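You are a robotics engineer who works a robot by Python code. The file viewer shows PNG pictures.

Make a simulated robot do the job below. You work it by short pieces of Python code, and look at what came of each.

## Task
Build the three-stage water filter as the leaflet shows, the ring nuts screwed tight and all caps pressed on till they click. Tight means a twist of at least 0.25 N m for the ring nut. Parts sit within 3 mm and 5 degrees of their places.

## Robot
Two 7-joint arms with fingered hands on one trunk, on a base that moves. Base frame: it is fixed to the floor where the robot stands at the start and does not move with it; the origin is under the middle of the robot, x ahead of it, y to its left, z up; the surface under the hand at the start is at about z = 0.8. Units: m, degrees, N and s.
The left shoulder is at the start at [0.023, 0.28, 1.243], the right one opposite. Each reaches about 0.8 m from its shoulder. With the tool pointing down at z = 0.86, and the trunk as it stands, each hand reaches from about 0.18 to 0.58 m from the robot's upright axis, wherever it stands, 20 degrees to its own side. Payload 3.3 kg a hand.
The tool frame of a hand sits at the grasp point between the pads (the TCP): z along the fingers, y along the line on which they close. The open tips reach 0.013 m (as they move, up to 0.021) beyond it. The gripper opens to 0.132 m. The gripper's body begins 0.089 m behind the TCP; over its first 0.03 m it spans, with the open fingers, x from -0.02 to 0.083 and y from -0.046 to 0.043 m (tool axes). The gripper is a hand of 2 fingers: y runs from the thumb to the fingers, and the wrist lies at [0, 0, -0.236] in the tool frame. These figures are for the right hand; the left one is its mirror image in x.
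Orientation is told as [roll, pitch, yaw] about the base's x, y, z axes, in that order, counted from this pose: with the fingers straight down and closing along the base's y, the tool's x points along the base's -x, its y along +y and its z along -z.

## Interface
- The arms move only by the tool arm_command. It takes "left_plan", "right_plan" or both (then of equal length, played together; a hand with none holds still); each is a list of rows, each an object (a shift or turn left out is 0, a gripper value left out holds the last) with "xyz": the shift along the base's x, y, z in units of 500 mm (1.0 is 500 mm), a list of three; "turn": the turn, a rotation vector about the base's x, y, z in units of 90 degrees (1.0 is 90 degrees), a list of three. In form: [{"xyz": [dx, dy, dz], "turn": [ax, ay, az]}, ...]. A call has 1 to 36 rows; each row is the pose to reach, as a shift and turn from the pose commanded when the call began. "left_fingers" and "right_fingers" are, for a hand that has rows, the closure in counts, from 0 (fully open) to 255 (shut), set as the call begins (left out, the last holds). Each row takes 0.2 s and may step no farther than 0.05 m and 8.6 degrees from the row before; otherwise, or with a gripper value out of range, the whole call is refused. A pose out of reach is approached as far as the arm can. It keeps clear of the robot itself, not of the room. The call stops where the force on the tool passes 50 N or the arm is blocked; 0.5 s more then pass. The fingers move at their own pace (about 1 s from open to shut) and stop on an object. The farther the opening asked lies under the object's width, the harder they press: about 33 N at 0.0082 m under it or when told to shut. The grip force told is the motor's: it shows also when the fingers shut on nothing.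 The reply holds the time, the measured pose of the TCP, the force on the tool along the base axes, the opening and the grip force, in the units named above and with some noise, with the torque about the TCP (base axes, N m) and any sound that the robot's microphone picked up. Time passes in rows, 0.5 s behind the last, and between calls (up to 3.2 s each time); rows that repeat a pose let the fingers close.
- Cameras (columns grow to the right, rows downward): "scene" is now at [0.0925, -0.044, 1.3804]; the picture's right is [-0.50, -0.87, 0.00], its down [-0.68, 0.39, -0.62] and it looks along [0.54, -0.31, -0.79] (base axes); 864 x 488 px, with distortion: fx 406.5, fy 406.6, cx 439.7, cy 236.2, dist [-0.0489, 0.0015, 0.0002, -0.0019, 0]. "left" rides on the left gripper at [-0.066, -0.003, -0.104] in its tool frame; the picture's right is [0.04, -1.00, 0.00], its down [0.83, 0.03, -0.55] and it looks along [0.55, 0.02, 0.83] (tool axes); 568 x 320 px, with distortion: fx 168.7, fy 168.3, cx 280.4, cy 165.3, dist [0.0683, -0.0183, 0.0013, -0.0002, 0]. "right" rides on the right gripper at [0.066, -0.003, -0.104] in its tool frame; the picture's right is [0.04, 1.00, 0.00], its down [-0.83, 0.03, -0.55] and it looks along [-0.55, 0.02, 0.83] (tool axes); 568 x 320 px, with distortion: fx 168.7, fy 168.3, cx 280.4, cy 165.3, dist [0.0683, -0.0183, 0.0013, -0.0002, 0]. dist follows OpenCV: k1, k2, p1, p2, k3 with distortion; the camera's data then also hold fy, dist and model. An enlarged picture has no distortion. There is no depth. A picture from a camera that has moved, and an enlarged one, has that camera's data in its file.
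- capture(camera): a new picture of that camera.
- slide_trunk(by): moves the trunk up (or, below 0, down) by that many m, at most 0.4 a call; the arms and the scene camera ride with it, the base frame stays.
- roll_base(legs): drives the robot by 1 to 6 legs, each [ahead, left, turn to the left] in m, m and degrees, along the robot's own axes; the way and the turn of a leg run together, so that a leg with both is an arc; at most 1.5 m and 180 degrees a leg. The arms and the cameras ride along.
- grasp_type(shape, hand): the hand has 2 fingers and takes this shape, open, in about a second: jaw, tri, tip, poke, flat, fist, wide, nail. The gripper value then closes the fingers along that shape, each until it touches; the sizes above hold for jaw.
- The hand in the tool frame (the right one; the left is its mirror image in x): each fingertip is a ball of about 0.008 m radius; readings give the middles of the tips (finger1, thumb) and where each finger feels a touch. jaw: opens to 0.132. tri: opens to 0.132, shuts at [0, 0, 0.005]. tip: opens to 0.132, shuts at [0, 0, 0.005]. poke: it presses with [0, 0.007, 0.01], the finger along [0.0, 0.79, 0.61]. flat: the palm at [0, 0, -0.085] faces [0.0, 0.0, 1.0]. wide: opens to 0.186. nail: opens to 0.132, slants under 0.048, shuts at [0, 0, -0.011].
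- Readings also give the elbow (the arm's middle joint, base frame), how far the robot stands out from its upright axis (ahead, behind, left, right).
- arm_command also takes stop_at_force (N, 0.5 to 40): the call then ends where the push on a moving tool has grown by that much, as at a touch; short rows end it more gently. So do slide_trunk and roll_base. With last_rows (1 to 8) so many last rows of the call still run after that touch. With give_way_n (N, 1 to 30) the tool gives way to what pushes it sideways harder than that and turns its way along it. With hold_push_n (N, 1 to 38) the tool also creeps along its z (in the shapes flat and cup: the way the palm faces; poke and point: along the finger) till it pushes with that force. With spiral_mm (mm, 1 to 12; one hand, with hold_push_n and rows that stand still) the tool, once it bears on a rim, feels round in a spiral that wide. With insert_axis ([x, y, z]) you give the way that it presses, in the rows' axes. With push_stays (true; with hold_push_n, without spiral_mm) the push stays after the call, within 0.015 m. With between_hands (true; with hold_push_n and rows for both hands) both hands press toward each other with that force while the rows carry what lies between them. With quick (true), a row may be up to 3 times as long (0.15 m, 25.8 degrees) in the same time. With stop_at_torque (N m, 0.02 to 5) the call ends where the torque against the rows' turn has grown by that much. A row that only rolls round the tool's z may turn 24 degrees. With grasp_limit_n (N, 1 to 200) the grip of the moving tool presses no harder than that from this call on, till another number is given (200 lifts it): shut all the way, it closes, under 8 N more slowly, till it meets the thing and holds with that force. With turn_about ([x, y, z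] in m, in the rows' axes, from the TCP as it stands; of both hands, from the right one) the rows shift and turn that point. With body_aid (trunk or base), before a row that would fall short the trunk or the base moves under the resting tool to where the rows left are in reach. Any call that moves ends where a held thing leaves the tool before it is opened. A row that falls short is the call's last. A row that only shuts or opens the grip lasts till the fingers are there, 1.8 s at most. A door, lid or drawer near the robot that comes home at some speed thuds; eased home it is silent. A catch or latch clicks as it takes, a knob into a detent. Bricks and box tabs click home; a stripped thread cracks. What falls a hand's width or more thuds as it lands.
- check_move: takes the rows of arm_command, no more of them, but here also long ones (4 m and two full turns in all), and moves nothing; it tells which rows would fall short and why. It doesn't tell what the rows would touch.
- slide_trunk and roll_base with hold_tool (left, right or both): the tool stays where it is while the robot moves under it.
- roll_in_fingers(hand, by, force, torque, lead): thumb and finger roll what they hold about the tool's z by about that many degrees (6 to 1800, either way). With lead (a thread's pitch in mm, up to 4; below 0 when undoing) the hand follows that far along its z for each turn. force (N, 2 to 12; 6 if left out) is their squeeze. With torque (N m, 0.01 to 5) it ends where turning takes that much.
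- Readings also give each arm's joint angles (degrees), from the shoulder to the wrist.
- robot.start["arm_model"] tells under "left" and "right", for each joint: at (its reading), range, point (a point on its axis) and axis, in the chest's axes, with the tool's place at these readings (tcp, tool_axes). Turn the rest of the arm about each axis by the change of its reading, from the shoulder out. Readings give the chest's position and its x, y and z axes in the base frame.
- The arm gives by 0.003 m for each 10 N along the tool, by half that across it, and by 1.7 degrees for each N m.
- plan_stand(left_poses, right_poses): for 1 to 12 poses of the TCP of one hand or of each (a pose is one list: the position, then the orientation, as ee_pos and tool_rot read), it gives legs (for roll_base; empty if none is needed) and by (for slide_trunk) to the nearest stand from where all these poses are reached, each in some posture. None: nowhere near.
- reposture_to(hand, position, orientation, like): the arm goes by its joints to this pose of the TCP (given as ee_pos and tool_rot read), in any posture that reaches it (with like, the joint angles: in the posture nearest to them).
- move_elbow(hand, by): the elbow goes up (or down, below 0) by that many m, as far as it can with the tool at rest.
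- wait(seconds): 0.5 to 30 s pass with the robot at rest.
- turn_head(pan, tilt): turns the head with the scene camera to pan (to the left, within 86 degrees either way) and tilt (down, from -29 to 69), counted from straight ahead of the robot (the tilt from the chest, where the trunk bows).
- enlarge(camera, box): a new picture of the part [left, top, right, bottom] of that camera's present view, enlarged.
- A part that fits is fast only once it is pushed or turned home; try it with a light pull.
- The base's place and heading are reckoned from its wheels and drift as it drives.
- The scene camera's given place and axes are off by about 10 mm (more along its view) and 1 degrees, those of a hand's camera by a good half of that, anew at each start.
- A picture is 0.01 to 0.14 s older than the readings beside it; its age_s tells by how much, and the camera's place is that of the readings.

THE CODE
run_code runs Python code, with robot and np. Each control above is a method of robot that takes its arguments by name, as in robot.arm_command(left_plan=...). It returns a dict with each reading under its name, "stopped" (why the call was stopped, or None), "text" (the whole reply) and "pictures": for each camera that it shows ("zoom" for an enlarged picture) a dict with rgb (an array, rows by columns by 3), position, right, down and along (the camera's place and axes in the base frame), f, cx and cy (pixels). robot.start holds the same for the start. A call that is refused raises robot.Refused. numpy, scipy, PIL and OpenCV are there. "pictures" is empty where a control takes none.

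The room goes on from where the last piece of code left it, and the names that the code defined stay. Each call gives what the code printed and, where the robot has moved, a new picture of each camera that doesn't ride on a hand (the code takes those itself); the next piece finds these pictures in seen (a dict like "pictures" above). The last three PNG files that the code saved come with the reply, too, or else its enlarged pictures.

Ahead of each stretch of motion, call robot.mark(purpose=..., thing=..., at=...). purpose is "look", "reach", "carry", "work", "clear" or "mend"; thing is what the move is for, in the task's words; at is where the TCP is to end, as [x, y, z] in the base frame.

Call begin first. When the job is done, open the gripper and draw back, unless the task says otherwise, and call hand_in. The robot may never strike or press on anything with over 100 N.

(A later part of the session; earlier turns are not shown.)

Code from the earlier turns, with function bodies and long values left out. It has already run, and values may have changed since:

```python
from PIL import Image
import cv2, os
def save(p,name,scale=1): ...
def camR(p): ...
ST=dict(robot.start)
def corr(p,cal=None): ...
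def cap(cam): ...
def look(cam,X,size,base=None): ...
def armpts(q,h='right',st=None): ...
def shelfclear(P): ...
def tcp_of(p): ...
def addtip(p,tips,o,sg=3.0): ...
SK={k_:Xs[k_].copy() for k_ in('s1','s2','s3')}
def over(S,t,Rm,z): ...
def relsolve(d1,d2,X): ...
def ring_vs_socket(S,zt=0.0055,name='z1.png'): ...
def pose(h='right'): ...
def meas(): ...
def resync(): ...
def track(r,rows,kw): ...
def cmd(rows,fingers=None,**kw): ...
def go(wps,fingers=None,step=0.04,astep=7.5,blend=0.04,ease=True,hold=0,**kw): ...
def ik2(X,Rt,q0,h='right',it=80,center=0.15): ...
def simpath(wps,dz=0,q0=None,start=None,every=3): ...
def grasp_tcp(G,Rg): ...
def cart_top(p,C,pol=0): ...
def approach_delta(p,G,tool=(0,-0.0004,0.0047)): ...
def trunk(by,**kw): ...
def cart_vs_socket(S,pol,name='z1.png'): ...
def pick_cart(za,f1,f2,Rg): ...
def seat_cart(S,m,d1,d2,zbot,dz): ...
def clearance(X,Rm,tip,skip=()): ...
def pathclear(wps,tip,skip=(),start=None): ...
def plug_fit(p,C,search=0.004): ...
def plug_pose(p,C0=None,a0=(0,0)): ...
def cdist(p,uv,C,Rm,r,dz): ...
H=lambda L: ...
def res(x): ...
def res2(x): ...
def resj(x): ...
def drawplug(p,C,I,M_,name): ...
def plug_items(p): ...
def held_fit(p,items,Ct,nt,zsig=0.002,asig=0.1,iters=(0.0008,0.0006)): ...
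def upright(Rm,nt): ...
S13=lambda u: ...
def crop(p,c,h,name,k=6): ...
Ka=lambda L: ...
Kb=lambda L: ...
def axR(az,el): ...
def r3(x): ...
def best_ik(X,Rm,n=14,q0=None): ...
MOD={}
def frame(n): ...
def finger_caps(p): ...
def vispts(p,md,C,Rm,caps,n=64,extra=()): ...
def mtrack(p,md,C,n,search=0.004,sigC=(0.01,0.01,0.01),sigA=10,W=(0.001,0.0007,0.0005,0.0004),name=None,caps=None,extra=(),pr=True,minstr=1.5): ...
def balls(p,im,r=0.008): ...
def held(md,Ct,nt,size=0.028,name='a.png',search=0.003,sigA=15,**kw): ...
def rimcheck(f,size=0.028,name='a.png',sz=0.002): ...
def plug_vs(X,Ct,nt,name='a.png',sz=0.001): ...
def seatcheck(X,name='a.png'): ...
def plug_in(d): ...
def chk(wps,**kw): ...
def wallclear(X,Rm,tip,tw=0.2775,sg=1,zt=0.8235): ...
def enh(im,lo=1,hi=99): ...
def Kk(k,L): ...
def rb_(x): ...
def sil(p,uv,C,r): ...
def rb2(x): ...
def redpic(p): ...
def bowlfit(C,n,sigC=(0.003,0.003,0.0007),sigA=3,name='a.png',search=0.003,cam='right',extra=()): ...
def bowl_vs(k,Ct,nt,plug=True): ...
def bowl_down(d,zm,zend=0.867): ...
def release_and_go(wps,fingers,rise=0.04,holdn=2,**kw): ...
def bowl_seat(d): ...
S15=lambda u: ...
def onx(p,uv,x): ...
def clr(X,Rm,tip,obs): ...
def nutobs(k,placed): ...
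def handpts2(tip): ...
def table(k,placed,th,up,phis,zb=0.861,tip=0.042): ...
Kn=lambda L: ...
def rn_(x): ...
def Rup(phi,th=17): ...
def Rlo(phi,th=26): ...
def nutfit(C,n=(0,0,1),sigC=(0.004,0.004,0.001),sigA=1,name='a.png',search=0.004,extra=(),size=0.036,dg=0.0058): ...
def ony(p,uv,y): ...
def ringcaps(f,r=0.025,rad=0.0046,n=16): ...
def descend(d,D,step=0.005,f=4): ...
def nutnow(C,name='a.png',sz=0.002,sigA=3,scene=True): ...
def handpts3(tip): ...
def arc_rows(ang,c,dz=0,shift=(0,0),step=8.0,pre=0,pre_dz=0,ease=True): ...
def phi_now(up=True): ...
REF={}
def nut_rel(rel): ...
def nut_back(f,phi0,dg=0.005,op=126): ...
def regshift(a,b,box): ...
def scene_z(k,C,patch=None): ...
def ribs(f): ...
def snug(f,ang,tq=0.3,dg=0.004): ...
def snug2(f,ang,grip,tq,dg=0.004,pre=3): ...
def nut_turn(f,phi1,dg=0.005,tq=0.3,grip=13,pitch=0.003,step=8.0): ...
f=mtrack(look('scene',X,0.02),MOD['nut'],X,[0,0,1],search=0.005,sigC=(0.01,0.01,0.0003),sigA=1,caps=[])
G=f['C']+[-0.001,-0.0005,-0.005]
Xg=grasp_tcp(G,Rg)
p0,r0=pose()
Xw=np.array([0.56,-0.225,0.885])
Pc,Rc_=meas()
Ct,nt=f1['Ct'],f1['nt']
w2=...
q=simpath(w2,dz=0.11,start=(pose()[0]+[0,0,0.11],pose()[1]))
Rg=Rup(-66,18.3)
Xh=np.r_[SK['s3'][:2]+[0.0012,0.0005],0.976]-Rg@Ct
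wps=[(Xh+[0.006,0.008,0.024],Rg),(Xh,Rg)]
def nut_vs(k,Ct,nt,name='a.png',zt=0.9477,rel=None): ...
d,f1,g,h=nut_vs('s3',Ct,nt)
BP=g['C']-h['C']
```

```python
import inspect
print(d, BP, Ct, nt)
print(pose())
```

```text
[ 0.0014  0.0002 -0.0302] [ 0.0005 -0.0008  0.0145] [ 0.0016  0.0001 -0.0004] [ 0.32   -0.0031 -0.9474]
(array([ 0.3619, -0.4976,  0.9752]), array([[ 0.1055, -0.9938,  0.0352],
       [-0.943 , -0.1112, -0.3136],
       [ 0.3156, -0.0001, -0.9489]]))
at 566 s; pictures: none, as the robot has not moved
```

```python
robot.mark(purpose='carry',thing='ring nut',at=[0.362,-0.498,0.874])
r=descend(d*0.8,0.022,0.006);print(r['stopped'],r['right_wrist_force'])
d,f1,g,h=nut_vs('s3',Ct,nt,rel=BP)
```

```text
t 566.9  | ee_pos=[0.3636, -0.4976, 0.9542] tool_rot=[0.0, 18.4, 96.3] wrist_force=[-0.2, 0.4, -0.7] wrist_torque=[0.01, -0.03, 0.0] finger_gap=0.0503 finger_force=12.9 fingertips=[[0.0, 0.034, 0.0052], [-0.0001, -0.0343, 0.0043]] touch=[[-0.0009, 0.0293, 0.0054], [0.0004, -0.0279, 0.0049]] joint angles=[100.4, 78.5, -126.8, 98.8, -63.8, -20.6, -87.9]
None [-0.2, 0.4, -0.7]
right C [ 0.3637 -0.4998  0.9553] axis [-0.001 -0.003  1.   ] az/el [-112.6   89.8] inl 394 / 433
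right C [ 0.3633 -0.4989  0.9323] axis [-0.001 -0.     1.   ] az/el [-163.8   89.9] inl 128 / 162
right C [ 0.3636 -0.4995  0.9461] axis [-0.001  0.     1.   ] az/el [164.1  90. ] inl 106 / 166
nut to bowl top [-0.1  0.2 -9.2] to plug [ -0.4   0.9 -23.1] bowl-plug [ 0.3 -0.7 13.8]
at 567 s; pictures: scene, a.png
```

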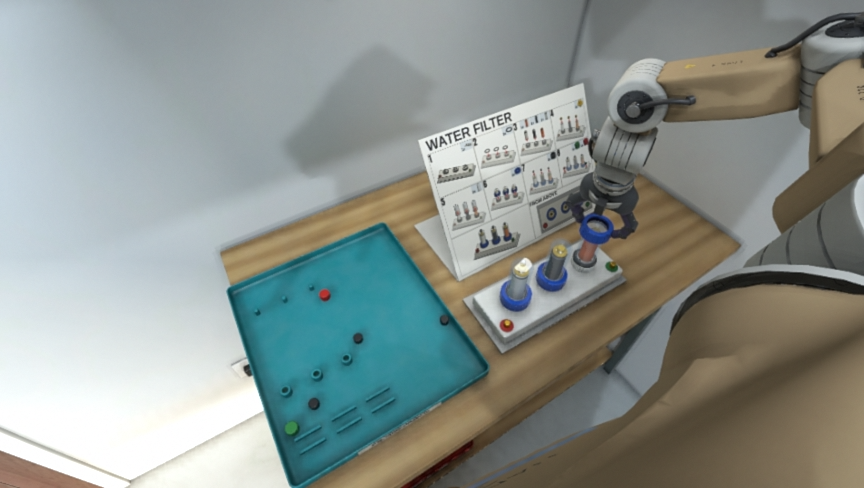

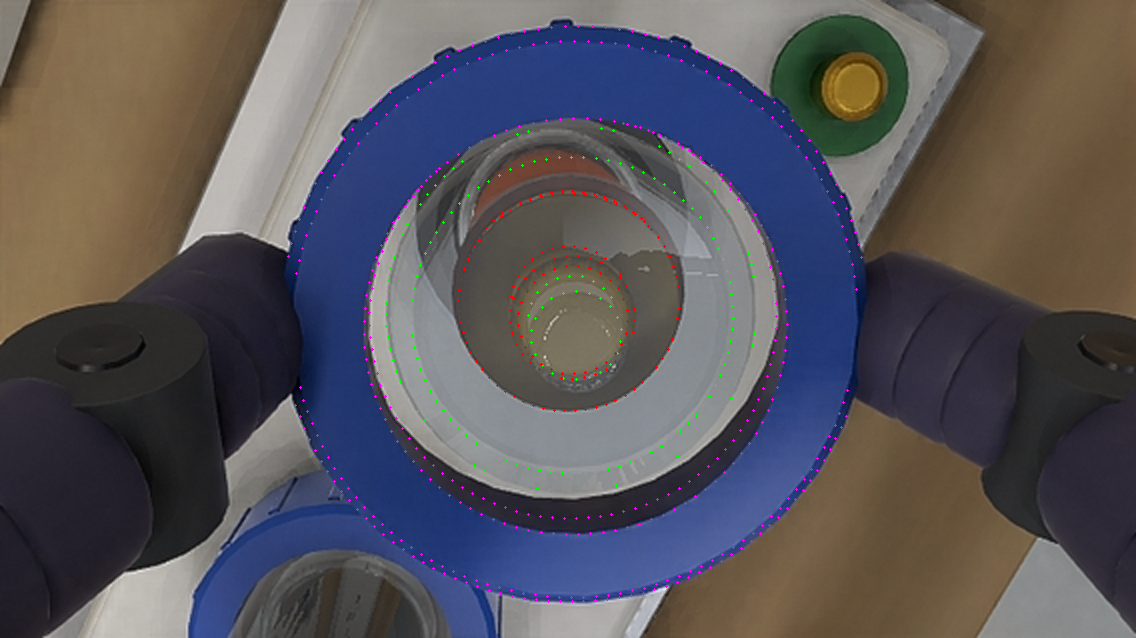

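```python
r=descend([0,0.0002],0.065,0.005,f=4.5);print(r['stopped'],r['right_wrist_force'],meas()[0] if isinstance(meas(),tuple) else meas())
```

```text
t 570.0  | ee_pos=[0.3622, -0.4967, 0.8893] tool_rot=[-0.1, 18.7, 96.3] wrist_force=[0.2, -0.2, -0.1] wrist_torque=[0.01, 0.03, 0.01] finger_gap=0.0503 finger_force=12.6 fingertips=[[0.0, 0.034, 0.0052], [-0.0001, -0.0343, 0.0043]] touch=[[-0.0002, 0.0286, 0.0048], [0.0002, -0.028, 0.004]] joint angles=[83.1, 72.6, -124.0, 90.8, -49.3, -21.3, -89.4]
None [0.2, -0.2, -0.1] [ 0.3621 -0.4966  0.8891]
at 570 s; pictures: scene
```

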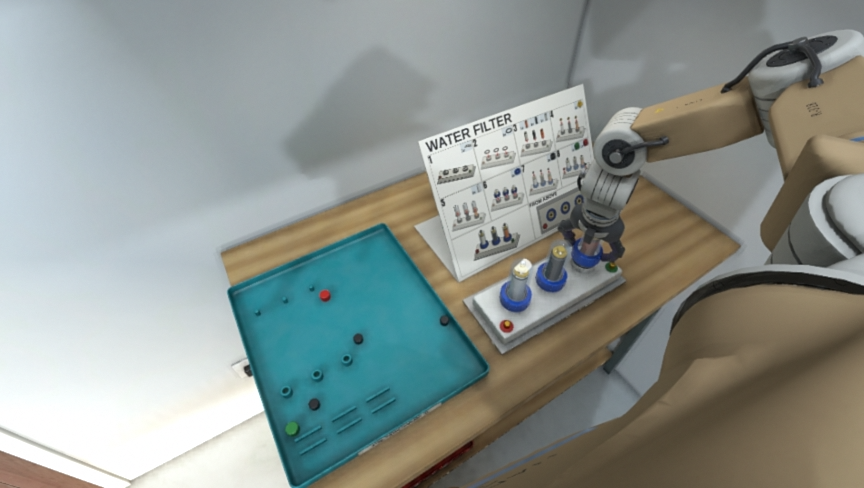

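```python
r=descend([0,0],0.019,0.003,f=4);print(r['stopped'],r['right_wrist_force'],meas())
p0,r0=pose();f1=nutnow(meas()+r0@Ct,scene=True)
```

```text
t 571.9 STOP:stopped in row 6 (right hand): the force on the tool changed by as much as was asked; the commanded pose now l | ee_pos=[0.3626, -0.4968, 0.8754] tool_rot=[0.0, 18.7, 96.3] wrist_force=[-0.3, -0.6, -0.2] wrist_torque=[0.0, 0.04, 0.02] finger_gap=0.0509 finger_force=13.3 fingertips=[[0.0, 0.034, 0.0052], [-0.0004, -0.0336, 0.0038]] touch=[[0.0006, 0.0295, 0.0044], [0.0003, -0.0278, 0.0034]] joint angles=[80.1, 70.8, -124.3, 88.1, -46.1, -20.6, -89.7]
stopped in row 6 (right hand): the force on the tool changed by as much as was asked; the commanded pose now lies on the row's line, as far along as the tool got [-0.3, -0.6, -0.2] (array([ 0.3623, -0.4973,  0.8748]), array([[ 0.1043, -0.9939,  0.035 ],
       [-0.9414, -0.11  , -0.319 ],
       [ 0.3209,  0.0004, -0.9471]]))
Traceback (most recent call last):
  File "code199", line 2, in <module>
    p0,r0=pose();f1=nutnow(meas()+r0@Ct,scene=True)
                           ~~~~~~^~~~~~
ValueError: setting an array element with a sequence. The requested array has an inhomogeneous shape after 2 dimensions. The detected shape was (2, 3) + inhomogeneous part.
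at 572 s; pictures: scene
```

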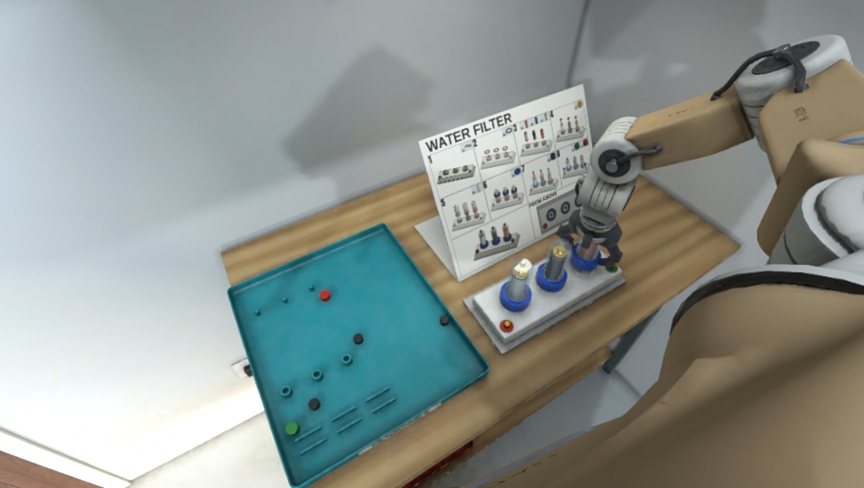

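```python
pm,rm=meas();f1=nutnow(pm+rm@Ct,scene=True);print(phi_now())
```

```text
right C [ 0.3618 -0.4993  0.8755] axis [-0.025  0.027  0.999] az/el [132.5  87.9] inl 178 / 210
nut top from ball centre [-0.5  0.1  6. ]
scene C [ 0.3627 -0.4992  0.8749] axis [-0.    -0.009  1.   ] az/el [-91.2  89.5] inl 242 / 276
-66.14641424148834
at 572 s; pictures: a.png, b.png
```

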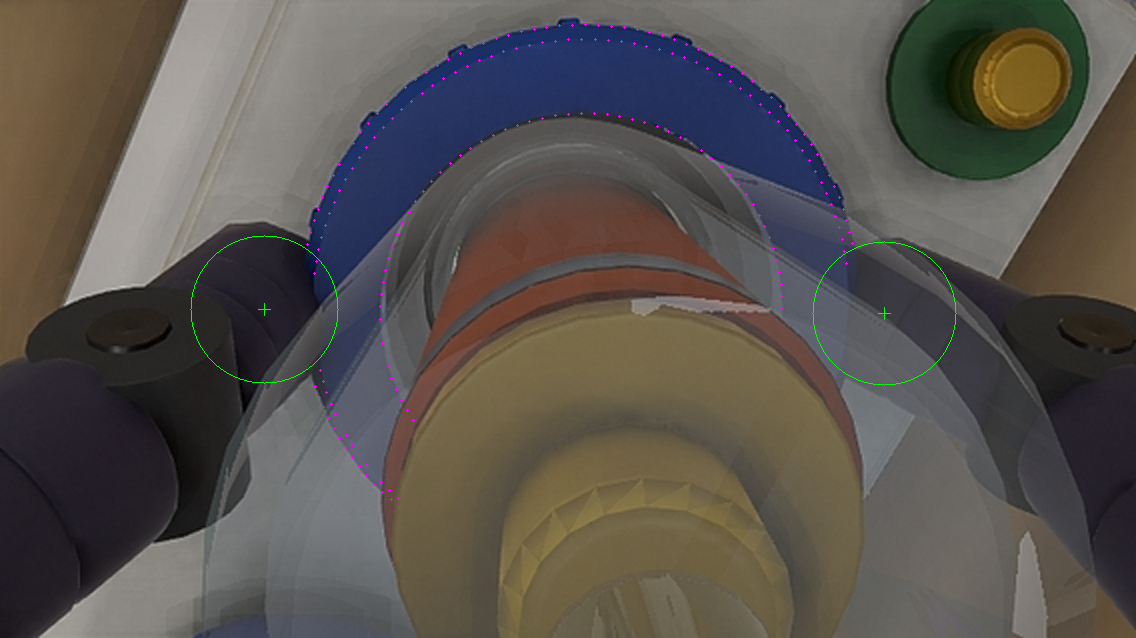

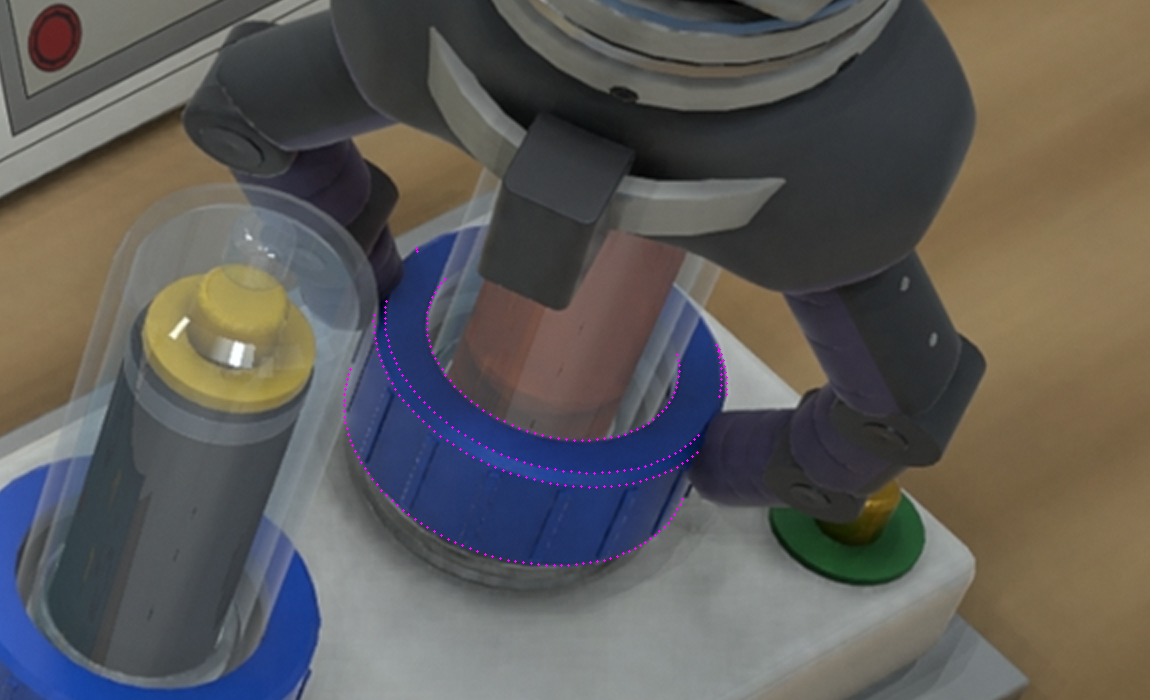

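```python
C3=np.array([0.3625,-0.4993,0.8752])
g=scene_z('s3',C3);Image.fromarray(REF['s3']['rgb0']).save('c.png');print(REF['s3']['rgb0'].shape, REF['s1'].get('patch'),REF['s2'].get('patch'))
```

```text
scene z 0.8752 tilt 0.4 shift [0. 0.] 0
(486, 864, 3) (570, 170, 700, 270) (570, 170, 700, 270)
at 572 s; pictures: b.png, c.png
```

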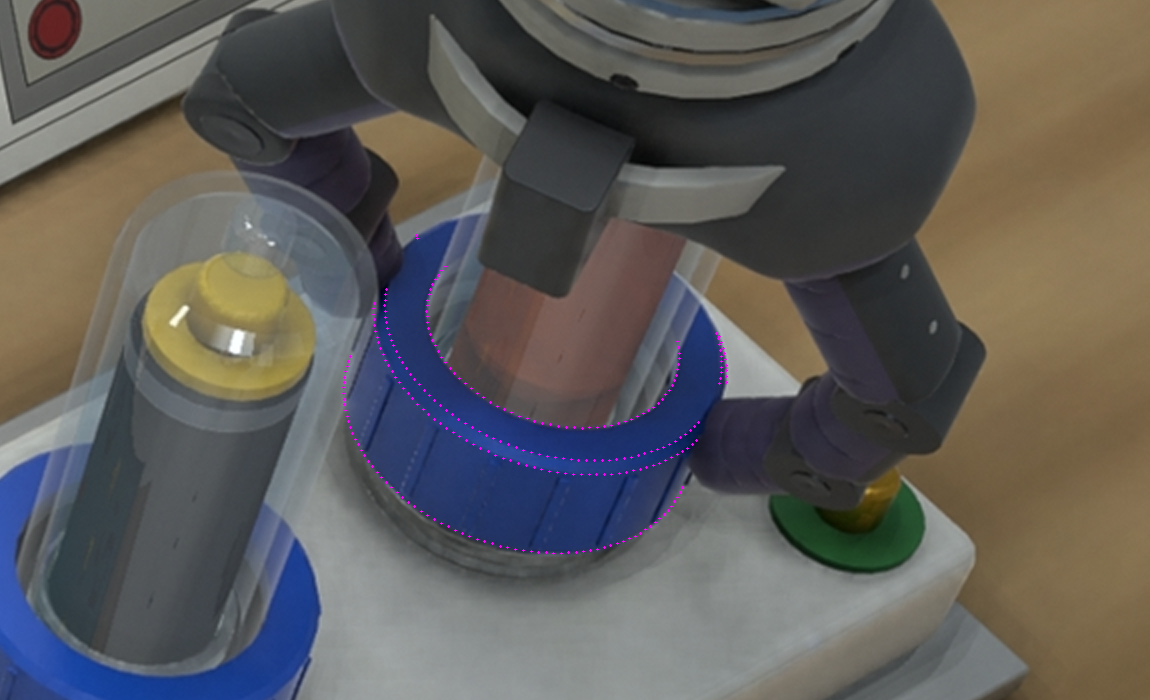

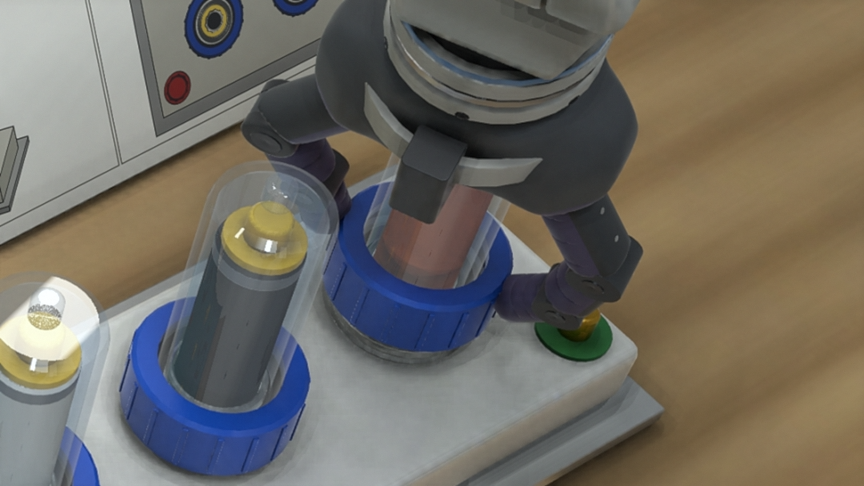

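```python
print(MOD['btop'],MOD['plugin'],MOD['nuton'])
obs=nutobs('s3',['s1','s2'])
for zt in (0.872,0.866):
  for phi in (-48,-55,-66,-90,-120,-137):
    Rm=Rup(phi,18.5);X=np.array([0.3619,-0.4985,zt-0.0045])-Rm@[0,0,0.005]
    print(zt,phi,{k:v for k,v in clr(X,Rm,0.041,obs).items() if v[0]<15})
za=look('right',[0.311,-0.527,0.848],0.03);save(za,'a.png')
```

```text
{'c': [(17.1, 0), (20.15, -3), (4.8, 0), (4.5, 8)], 's': [(20.15, -80, -3), (17.1, -3, 0), (4.8, 0, 8)], 'l': []} {'c': [(13, 0), (13, -2.9), (6.9, 0), (6.9, 8.8), (6.0, 10.1)], 's': [(13, -2.9, 0), (6.9, 0, 8.8), (6.0, 8.8, 10.1), (14, -70, -3.9)]} {'c': [(20.9, 0), (27.9, 0), (29.3, -2), (29.3, -23.5)], 's': [(29.3, -23.5, -2), (27.9, -2, 0, 20.9), (14.5, -2, 60), (7.5, 60, 70)]}
0.872 -48 {'s2b': (5, 44), 's3b': (11, 0), 's3n': (10, 112), 'grn': (12, 0)}
0.872 -55 {'s2b': (5, 44), 's3b': (11, 0), 's3n': (10, 112), 'grn': (13, 0)}
0.872 -66 {'s2b': (9, 44), 's3b': (11, 0), 's3n': (10, 112)}
0.872 -90 {'s2b': (11, 132), 's2n': (10, 132), 's3b': (11, 0), 's3n': (11, 112)}
0.872 -120 {'s2b': (7, 68), 's3b': (11, 112), 's3n': (11, 112)}
0.872 -137 {'s2b': (6, 12), 's3b': (11, 112), 's3n': (11, 112)}
0.866 -48 {'s2b': (1, 44), 's2n': (14, 45), 's3b': (5, 112), 's3n': (7, 112), 'grn': (8, 0)}
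0.866 -55 {'s2b': (1, 44), 's2n': (13, 45), 's3b': (5, 112), 's3n': (7, 112), 'grn': (9, 0)}
0.866 -66 {'s2b': (6, 44), 's3b': (5, 112), 's3n': (7, 112), 'grn': (14, 0)}
0.866 -90 {'s2b': (5, 132), 's2n': (8, 132), 's3b': (5, 112), 's3n': (8, 112)}
0.866 -120 {'s2b': (4, 68), 's3b': (5, 112), 's3n': (8, 112)}
0.866 -137 {'s2b': (4, 68), 's3b': (5, 112), 's3n': (8, 112)}
at 572 s; pictures: a.png
```

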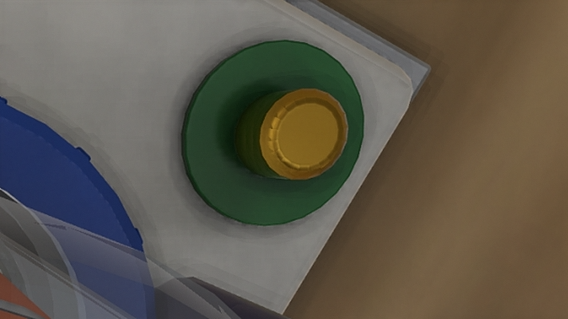

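```python
pc=corr(za)
rgb=za['rgb'].astype(int)
gm=((rgb[...,1]>rgb[...,0]+15)&(rgb[...,1]>rgb[...,2]+8)).astype(np.uint8)
cs=max(cv2.findContours(gm,cv2.RETR_EXTERNAL,cv2.CHAIN_APPROX_NONE)[0],key=len)[:,0,:]
def circ(P):
    A=np.c_[2*P[:,:2],np.ones(len(P))];s=np.linalg.lstsq(A,(P[:,:2]**2).sum(1),rcond=None)[0];return s[:2],np.sqrt(s[2]+s[:2]@s[:2])
def bp(pc,U,z):
    U=np.atleast_2d(U).astype(float);v=np.c_[(U[:,0]-pc['cx'])/pc['f'],(U[:,1]-pc['cy'])/pc['f'],np.ones(len(U))]@camR(pc);return pc['position']+v*((z-pc['position'][2])/v[:,2:3])
c,r_=circ(bp(pc,cs,0.841));print(c,r_)
tp=np.array([[260,135],[348,130],[303,89],[300,180],[272,102],[335,100],[270,166],[336,165]])
for z in (0.85,0.852,0.854,0.856,0.858): print(z,circ(bp(pc,tp,z)))
```

```text
[ 0.3113 -0.5308] 0.01285870968133959
0.85 (array([ 0.3109, -0.5308]), np.float64(0.006029239004758562))
0.852 (array([ 0.3117, -0.5306]), np.float64(0.005942485728344343))
0.854 (array([ 0.3126, -0.5305]), np.float64(0.005855732451925356))
0.856 (array([ 0.3135, -0.5304]), np.float64(0.005768979175530254))
0.858 (array([ 0.3143, -0.5302]), np.float64(0.005682225899135706))
at 572 s; pictures: none, as the robot has not moved
```

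```python
robot.mark(purpose='work',thing='ring nut',at=[0.362,-0.499,0.866])
p0,r0=pose();ph0=phi_now()
rows=arc_rows(-137-phi_now(),c=p0+r0@Ct,dz=-0.0007,pre=1,pre_dz=-0.001)
t=robot.check_move(right_plan=rows)['text'];assert t.startswith('every'),t
r=cmd(rows,stop_at_torque=0.3);tot=ph0-phi_now();print(tot,r['stopped'],r['right_wrist_force'],r['right_wrist_torque'],r.get('heard'))
f1=nut_rel(np.array([0,0,0.0055]));g=scene_z('s3',C3,patch=(120,330,310,470))
```

```text
t 574.5  | ee_pos=[0.3652, -0.4971, 0.8739] tool_rot=[-0.3, 18.4, 25.2] wrist_force=[0.3, -2.5, 0.5] wrist_torque=[-0.01, 0.01, 0.04] finger_gap=0.051 finger_force=12.7 fingertips=[[-0.0004, 0.0321, 0.0054], [0.0, -0.0336, 0.0036]] touch=[[0.0006, 0.0281, 0.0052], [0.0001, -0.0283, 0.0039]] joint angles=[71.3, 50.8, -110.5, 47.1, -70.2, 3.0, -35.5]
70.85358575851166 None [0.3, -2.5, 0.5] [-0.01, 0.01, 0.04] None
right C [ 0.3622 -0.4987  0.875 ] axis [0.004 0.002 1.   ] az/el [32.7 89.7] inl 173 / 191
nut top from ball centre [ 0.1 -0.6  6.1]
   scene z 0.8747 tilt 0.7 shift [0.9 0.7] 0.97
at 574 s; pictures: scene, a.png, b.png
```

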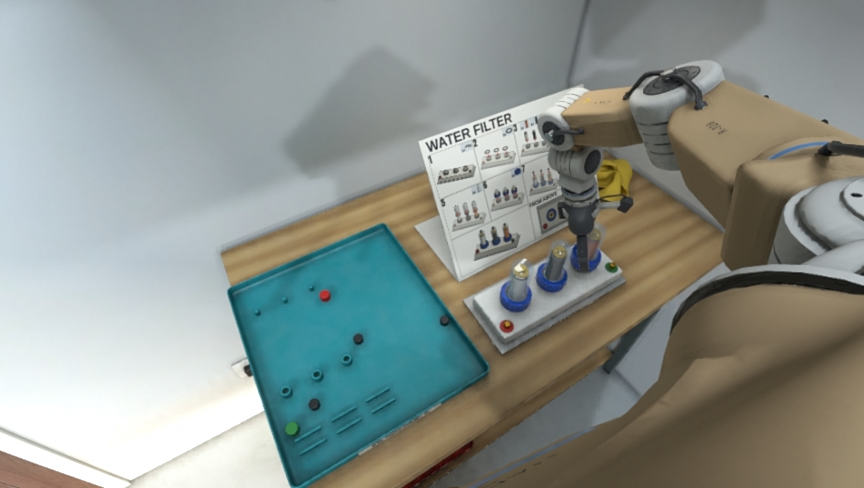

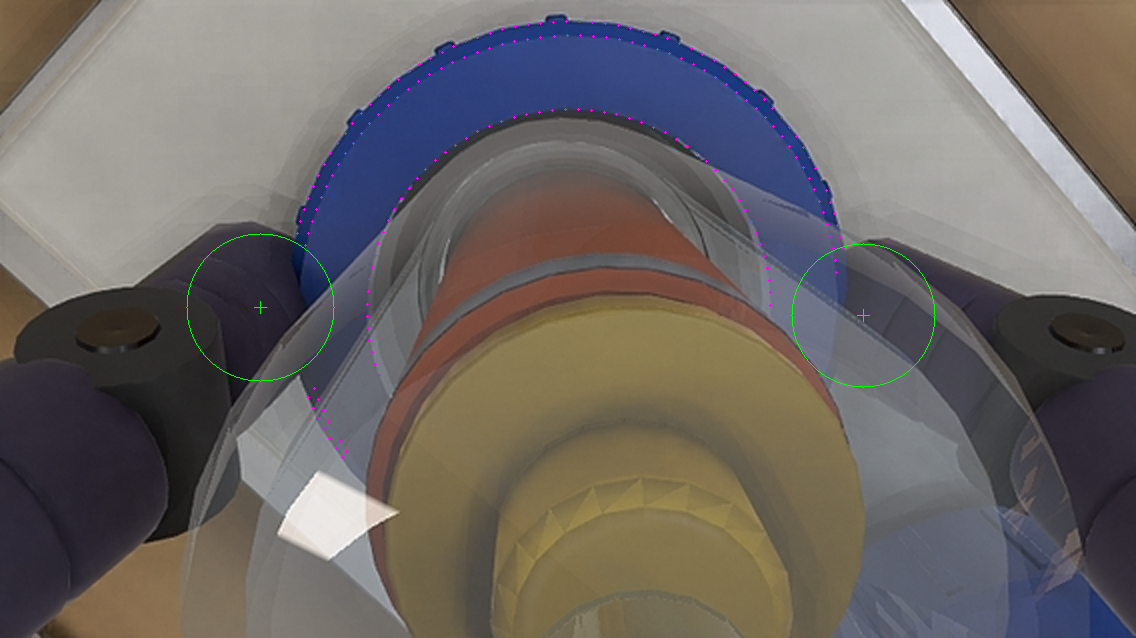

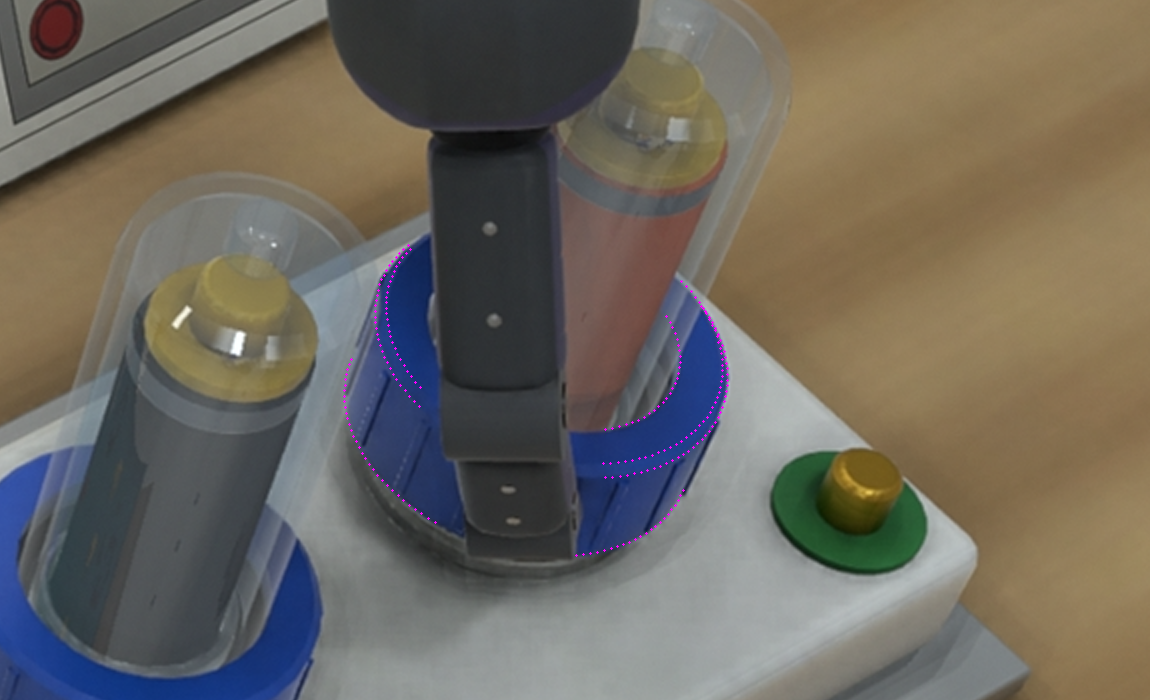

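```python
def cyc(n,lo=-48,hi=-137,dg=0.005):
    global f1,tot,r
    for i in range(n):
        f1=nut_back(f1,lo,dg)
        assert np.abs(f1['rel'][:2]).max()<0.004,f1['rel']
        f1,r,a=nut_turn(f1,hi,dg);tot-=a;print('TOTAL',round(tot));g=scene_z('s3',C3)
        if r['stopped']: break
cyc(2)
```

```text
back None [0.8, 0.1, -0.4] 
right C [ 0.3625 -0.4998  0.8743] axis [-0.003  0.003  1.   ] az/el [131.9  89.7] inl 203 / 235
nut top from ball centre [-0.6 -0.5  5.6]
turn -89  F [1.0, -0.9, -0.5] T [-0.01, -0.01, 0.03] gap 0.0518 13.1 
right C [ 0.3613 -0.4998  0.8742] axis [0.003 0.002 1.   ] az/el [37.6 89.8] inl 179 / 194
nut top from ball centre [ 0.2 -0.1  5.3]
TOTAL 160
   scene z 0.8742 tilt 0.6 shift [1.4 0.1] 0.97
back None [0.8, -0.6, 0.1] 
right C [ 0.3615 -0.4994  0.8746] axis [-0.004  0.004  1.   ] az/el [134.8  89.7] inl 210 / 237
nut top from ball centre [-0.3  0.1  5.5]
turn -89  F [1.4, -0.7, 1.2] T [-0.01, -0.02, 0.08] gap 0.0521 13.2 
right C [ 0.3616 -0.4988  0.8736] axis [0.002 0.002 1.   ] az/el [48.1 89.8] inl 173 / 194
nut top from ball centre [0.3 0.  5. ]
TOTAL 249
   scene z 0.8733 tilt 0.6 shift [ 3.2 -2.8] 0.97
at 591 s; pictures: scene, a.png, b.png
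```

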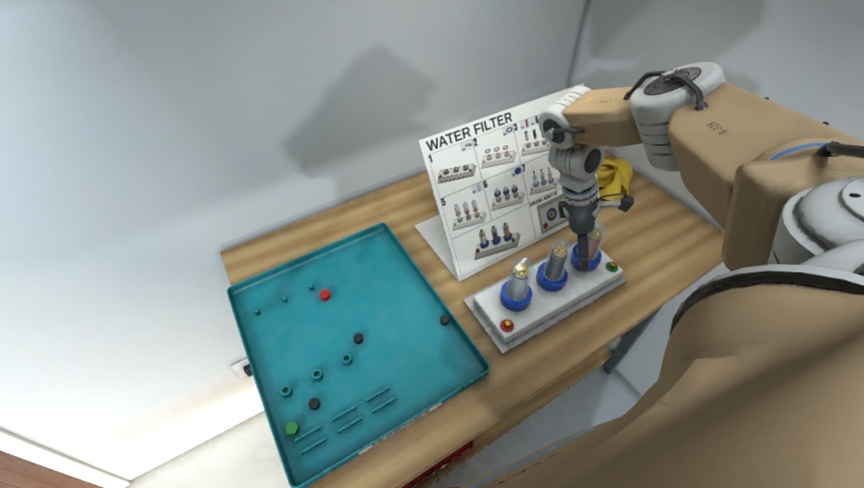

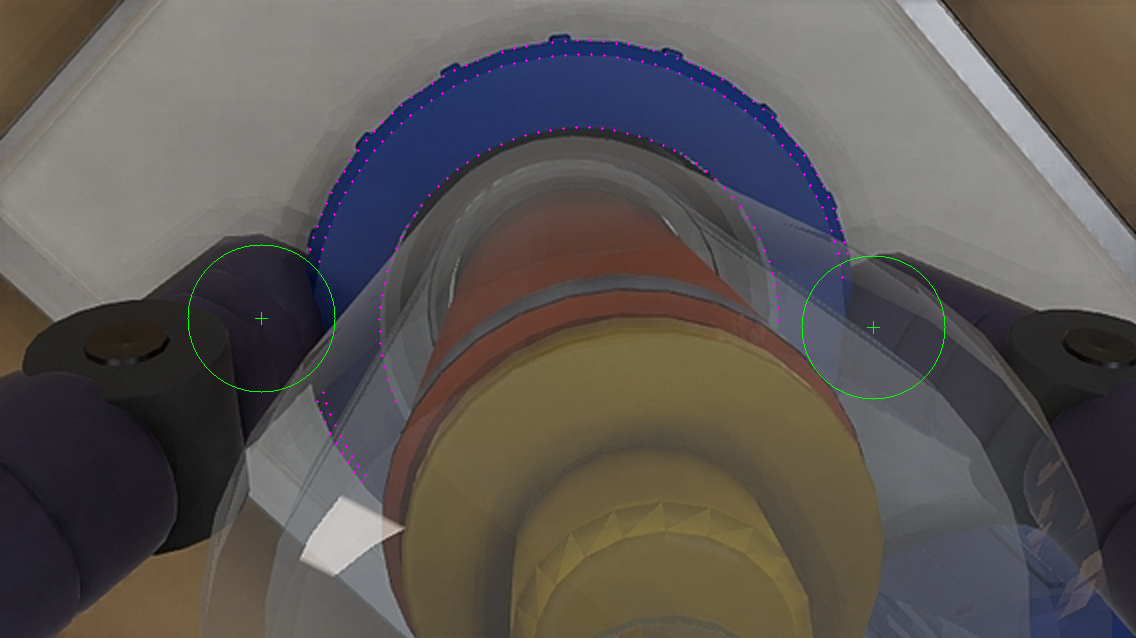

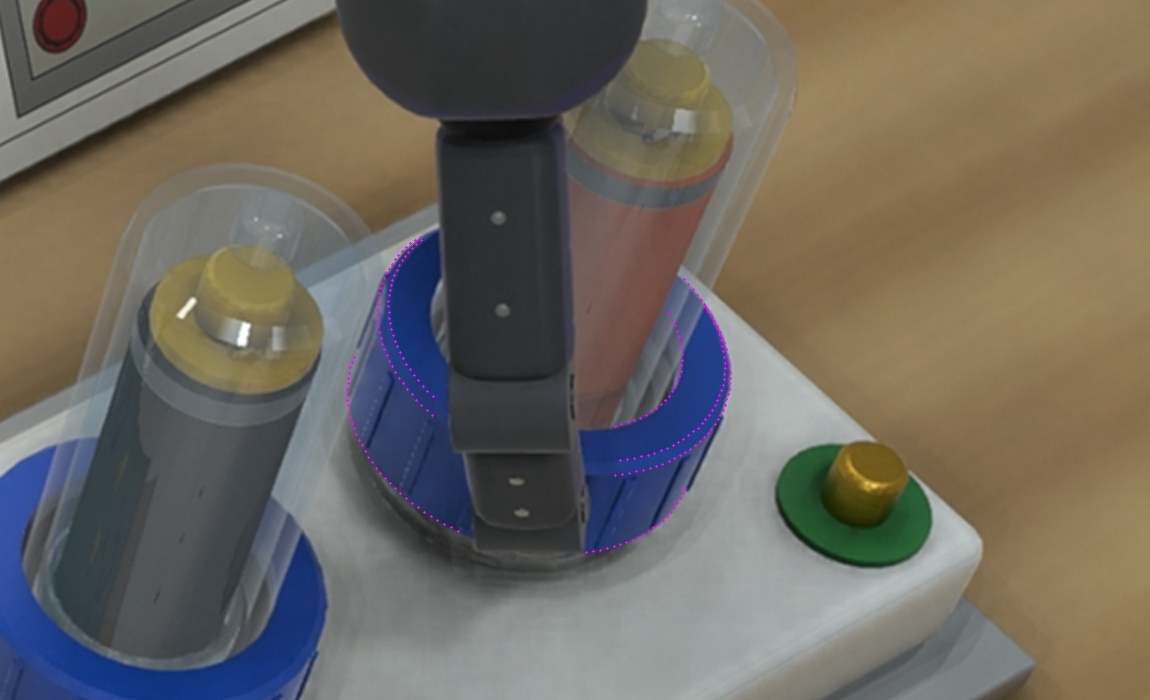

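```python
cyc(5)
```

```text
back None [-0.8, -0.1, 0.3] 
right C [ 0.3607 -0.4984  0.874 ] axis [-0.003  0.003  1.   ] az/el [127.   89.8] inl 195 / 232
nut top from ball centre [ 0.8 -0.   5. ]
turn -89  F [2.6, 0.3, 1.9] T [-0.04, 0.01, 0.03] gap 0.051 12.8 
right C [ 0.3618 -0.4992  0.8734] axis [0.001 0.003 1.   ] az/el [65.6 89.8] inl 178 / 197
nut top from ball centre [0.1 0.1 5. ]
TOTAL 338
   scene z 0.8722 tilt 0.9 shift [1.8 2.5] 0.97
back None [-0.6, -0.5, 0.9] 
right C [ 0.3632 -0.4987  0.8733] axis [-0.003  0.004  1.   ] az/el [127.8  89.7] inl 199 / 236
nut top from ball centre [-0.1  0.1  5.6]
turn -89  F [-0.1, -1.9, 0.6] T [0.01, 0.01, 0.07] gap 0.0511 12.9 
right C [ 0.3617 -0.499   0.8718] axis [0.003 0.002 1.   ] az/el [32.9 89.8] inl 176 / 198
nut top from ball centre [ 0.2 -0.1  4.9]
TOTAL 427
   scene z 0.8718 tilt 0.6 shift [ 1.9 -2.2] 0.97
back None [0.2, -0.1, -0.3] 
right C [ 0.3613 -0.4993  0.872 ] axis [-0.003  0.004  1.   ] az/el [125.5  89.7] inl 203 / 238
nut top from ball centre [-0.1  0.6  5.3]
turn -89  F [1.4, -2.1, -0.1] T [-0.01, -0.03, 0.03] gap 0.0511 13.2 
right C [ 0.3611 -0.4992  0.8722] axis [0.002 0.002 1.   ] az/el [51.3 89.8] inl 178 / 197
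nut top from ball centre [0.7 0.1 4.7]
TOTAL 516
   scene z 0.8709 tilt 0.6 shift [1.8 0.6] 0.97
back None [0.0, -0.5, -0.2] 
right C [ 0.3623 -0.4987  0.8725] axis [-0.002  0.003  1.   ] az/el [131.2  89.8] inl 199 / 235
nut top from ball centre [-0.2  0.1  5.3]
turn -89  F [0.2, -1.5, -0.1] T [-0.02, -0.01, 0.04] gap 0.0504 13.3 
right C [ 0.3615 -0.4986  0.8711] axis [0.002 0.003 1.   ] az/el [49.2 89.8] inl 175 / 193
nut top from ball centre [-0.2 -0.3  5. ]
TOTAL 605
   scene z 0.87 tilt 0.7 shift [1.7 0.4] 0.97
back None [0.1, -0.6, 0.4] 
right C [ 0.3618 -0.4996  0.8714] axis [-0.003  0.004  1.   ] az/el [129.3  89.7] inl 201 / 233
nut top from ball centre [-0.4  0.1  4.6]
turn -89  F [3.1, -1.0, -0.3] T [0.0, 0.03, 0.05] gap 0.0519 13.2 
right C [ 0.3618 -0.4997  0.8701] axis [0.003 0.002 1.   ] az/el [40.2 89.8] inl 180 / 193
nut top from ball centre [-0.1 -0.4  5.5]
TOTAL 694
   scene z 0.8693 tilt 0.7 shift [1.8 1.7] 0.97
at 633 s; pictures: scene, a.png, b.png
```

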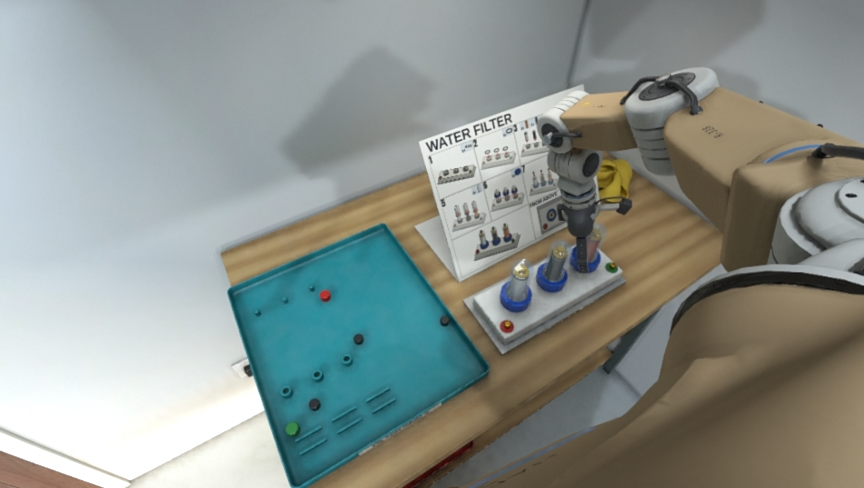

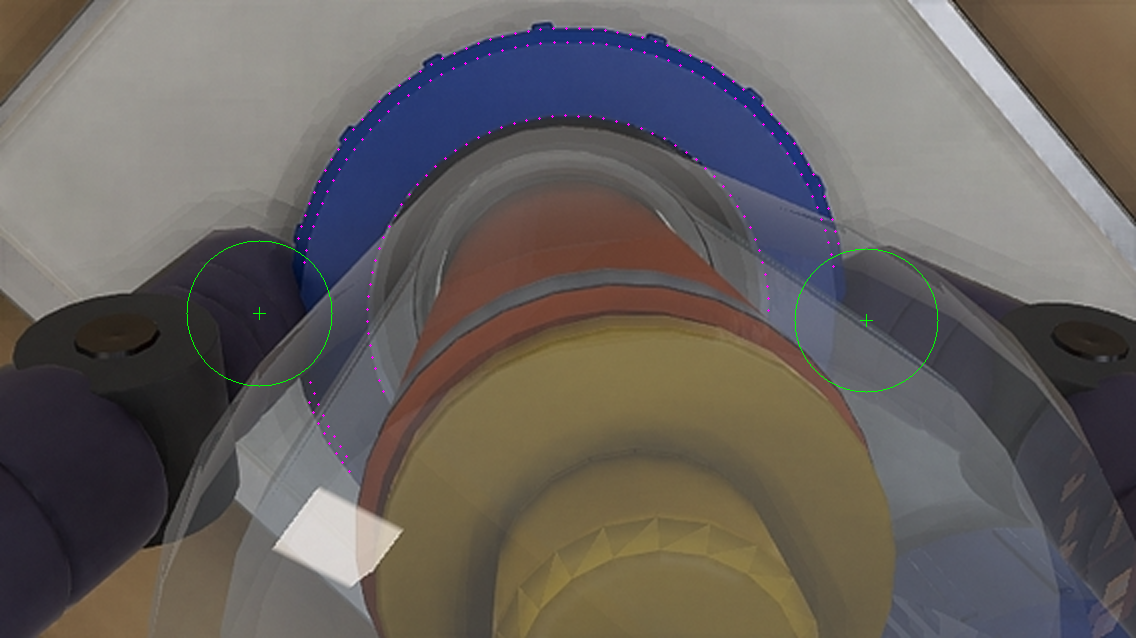

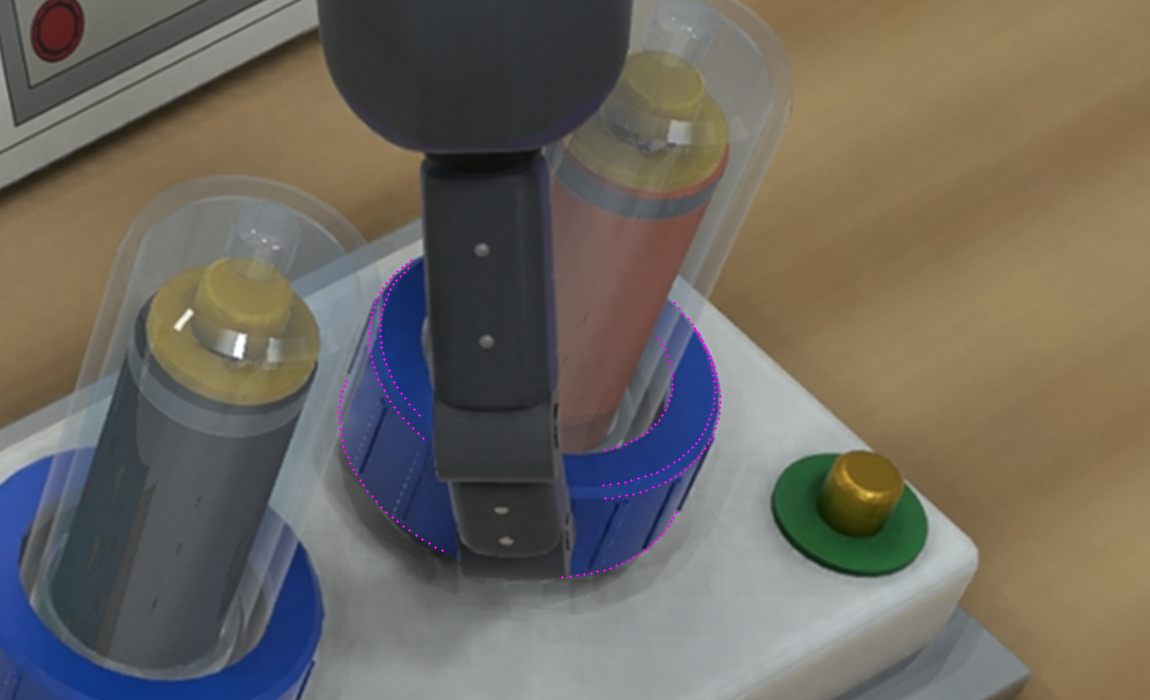

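```python
cyc(2,-48,-137,0.0045)
if not r['stopped']: cyc(2,-50,-136,0.004)
```

```text
back None [-0.3, 0.5, 0.9] 
right C [ 0.3634 -0.499   0.8699] axis [-0.003  0.003  1.   ] az/el [137.4  89.8] inl 197 / 234
nut top from ball centre [ 0.5 -0.2  3.9]
turn -89  F [-0.7, -0.8, 0.1] T [-0.02, 0.01, 0.04] gap 0.052 13.5 
right C [ 0.3607 -0.4977  0.8686] axis [0.003 0.002 1.   ] az/el [30.5 89.8] inl 182 / 196
nut top from ball centre [0.3 0.2 4.7]
TOTAL 783
   scene z 0.8686 tilt 0.7 shift [ 1.9 -1.7] 0.97
back None [0.6, -0.6, 0.8] 
right C [ 0.3621 -0.4981  0.8698] axis [-0.003  0.002  1.   ] az/el [148.8  89.8] inl 201 / 235
nut top from ball centre [-0.9 -0.   4.3]
turn -89  F [0.7, -1.8, 1.2] T [-0.02, -0.02, 0.02] gap 0.0516 13.5 
right C [ 0.3623 -0.4987  0.8669] axis [0.002 0.002 1.   ] az/el [43.9 89.8] inl 185 / 196
nut top from ball centre [0.8 0.1 4.9]
TOTAL 872
   scene z 0.8681 tilt 0.6 shift [ 3.  -3.4] 0.97
back None [0.9, 0.0, -0.1] 
right C [ 0.3621 -0.4998  0.868 ] axis [-0.003  0.003  1.   ] az/el [129.2  89.8] inl 197 / 235
nut top from ball centre [0.6 0.5 4.4]
turn -86  F [0.6, -1.4, -0.1] T [0.02, -0.03, 0.12] gap 0.0519 12.5 
right C [ 0.3622 -0.4997  0.8687] axis [0.002 0.003 1.   ] az/el [55.8 89.8] inl 172 / 191
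nut top from ball centre [ 0.2 -0.1  3.9]
TOTAL 958
   scene z 0.8674 tilt 0.7 shift [1.3 0.2] 0.97
back None [-0.4, 0.5, -1.3] 
right C [ 0.3619 -0.4993  0.8683] axis [-0.003  0.002  1.   ] az/el [150.8  89.8] inl 194 / 236
nut top from ball centre [-0.2  0.7  3.7]
turn -86  F [0.3, -1.3, 0.9] T [-0.03, -0.01, 0.06] gap 0.0514 12.8 
right C [ 0.3614 -0.4988  0.8674] axis [0.003 0.003 1.   ] az/el [47.8 89.8] inl 172 / 196
nut top from ball centre [-0.1 -0.5  4.1]
TOTAL 1044
   scene z 0.8666 tilt 0.8 shift [1.4 1.3] 0.97
at 666 s; pictures: scene, a.png, b.png
```

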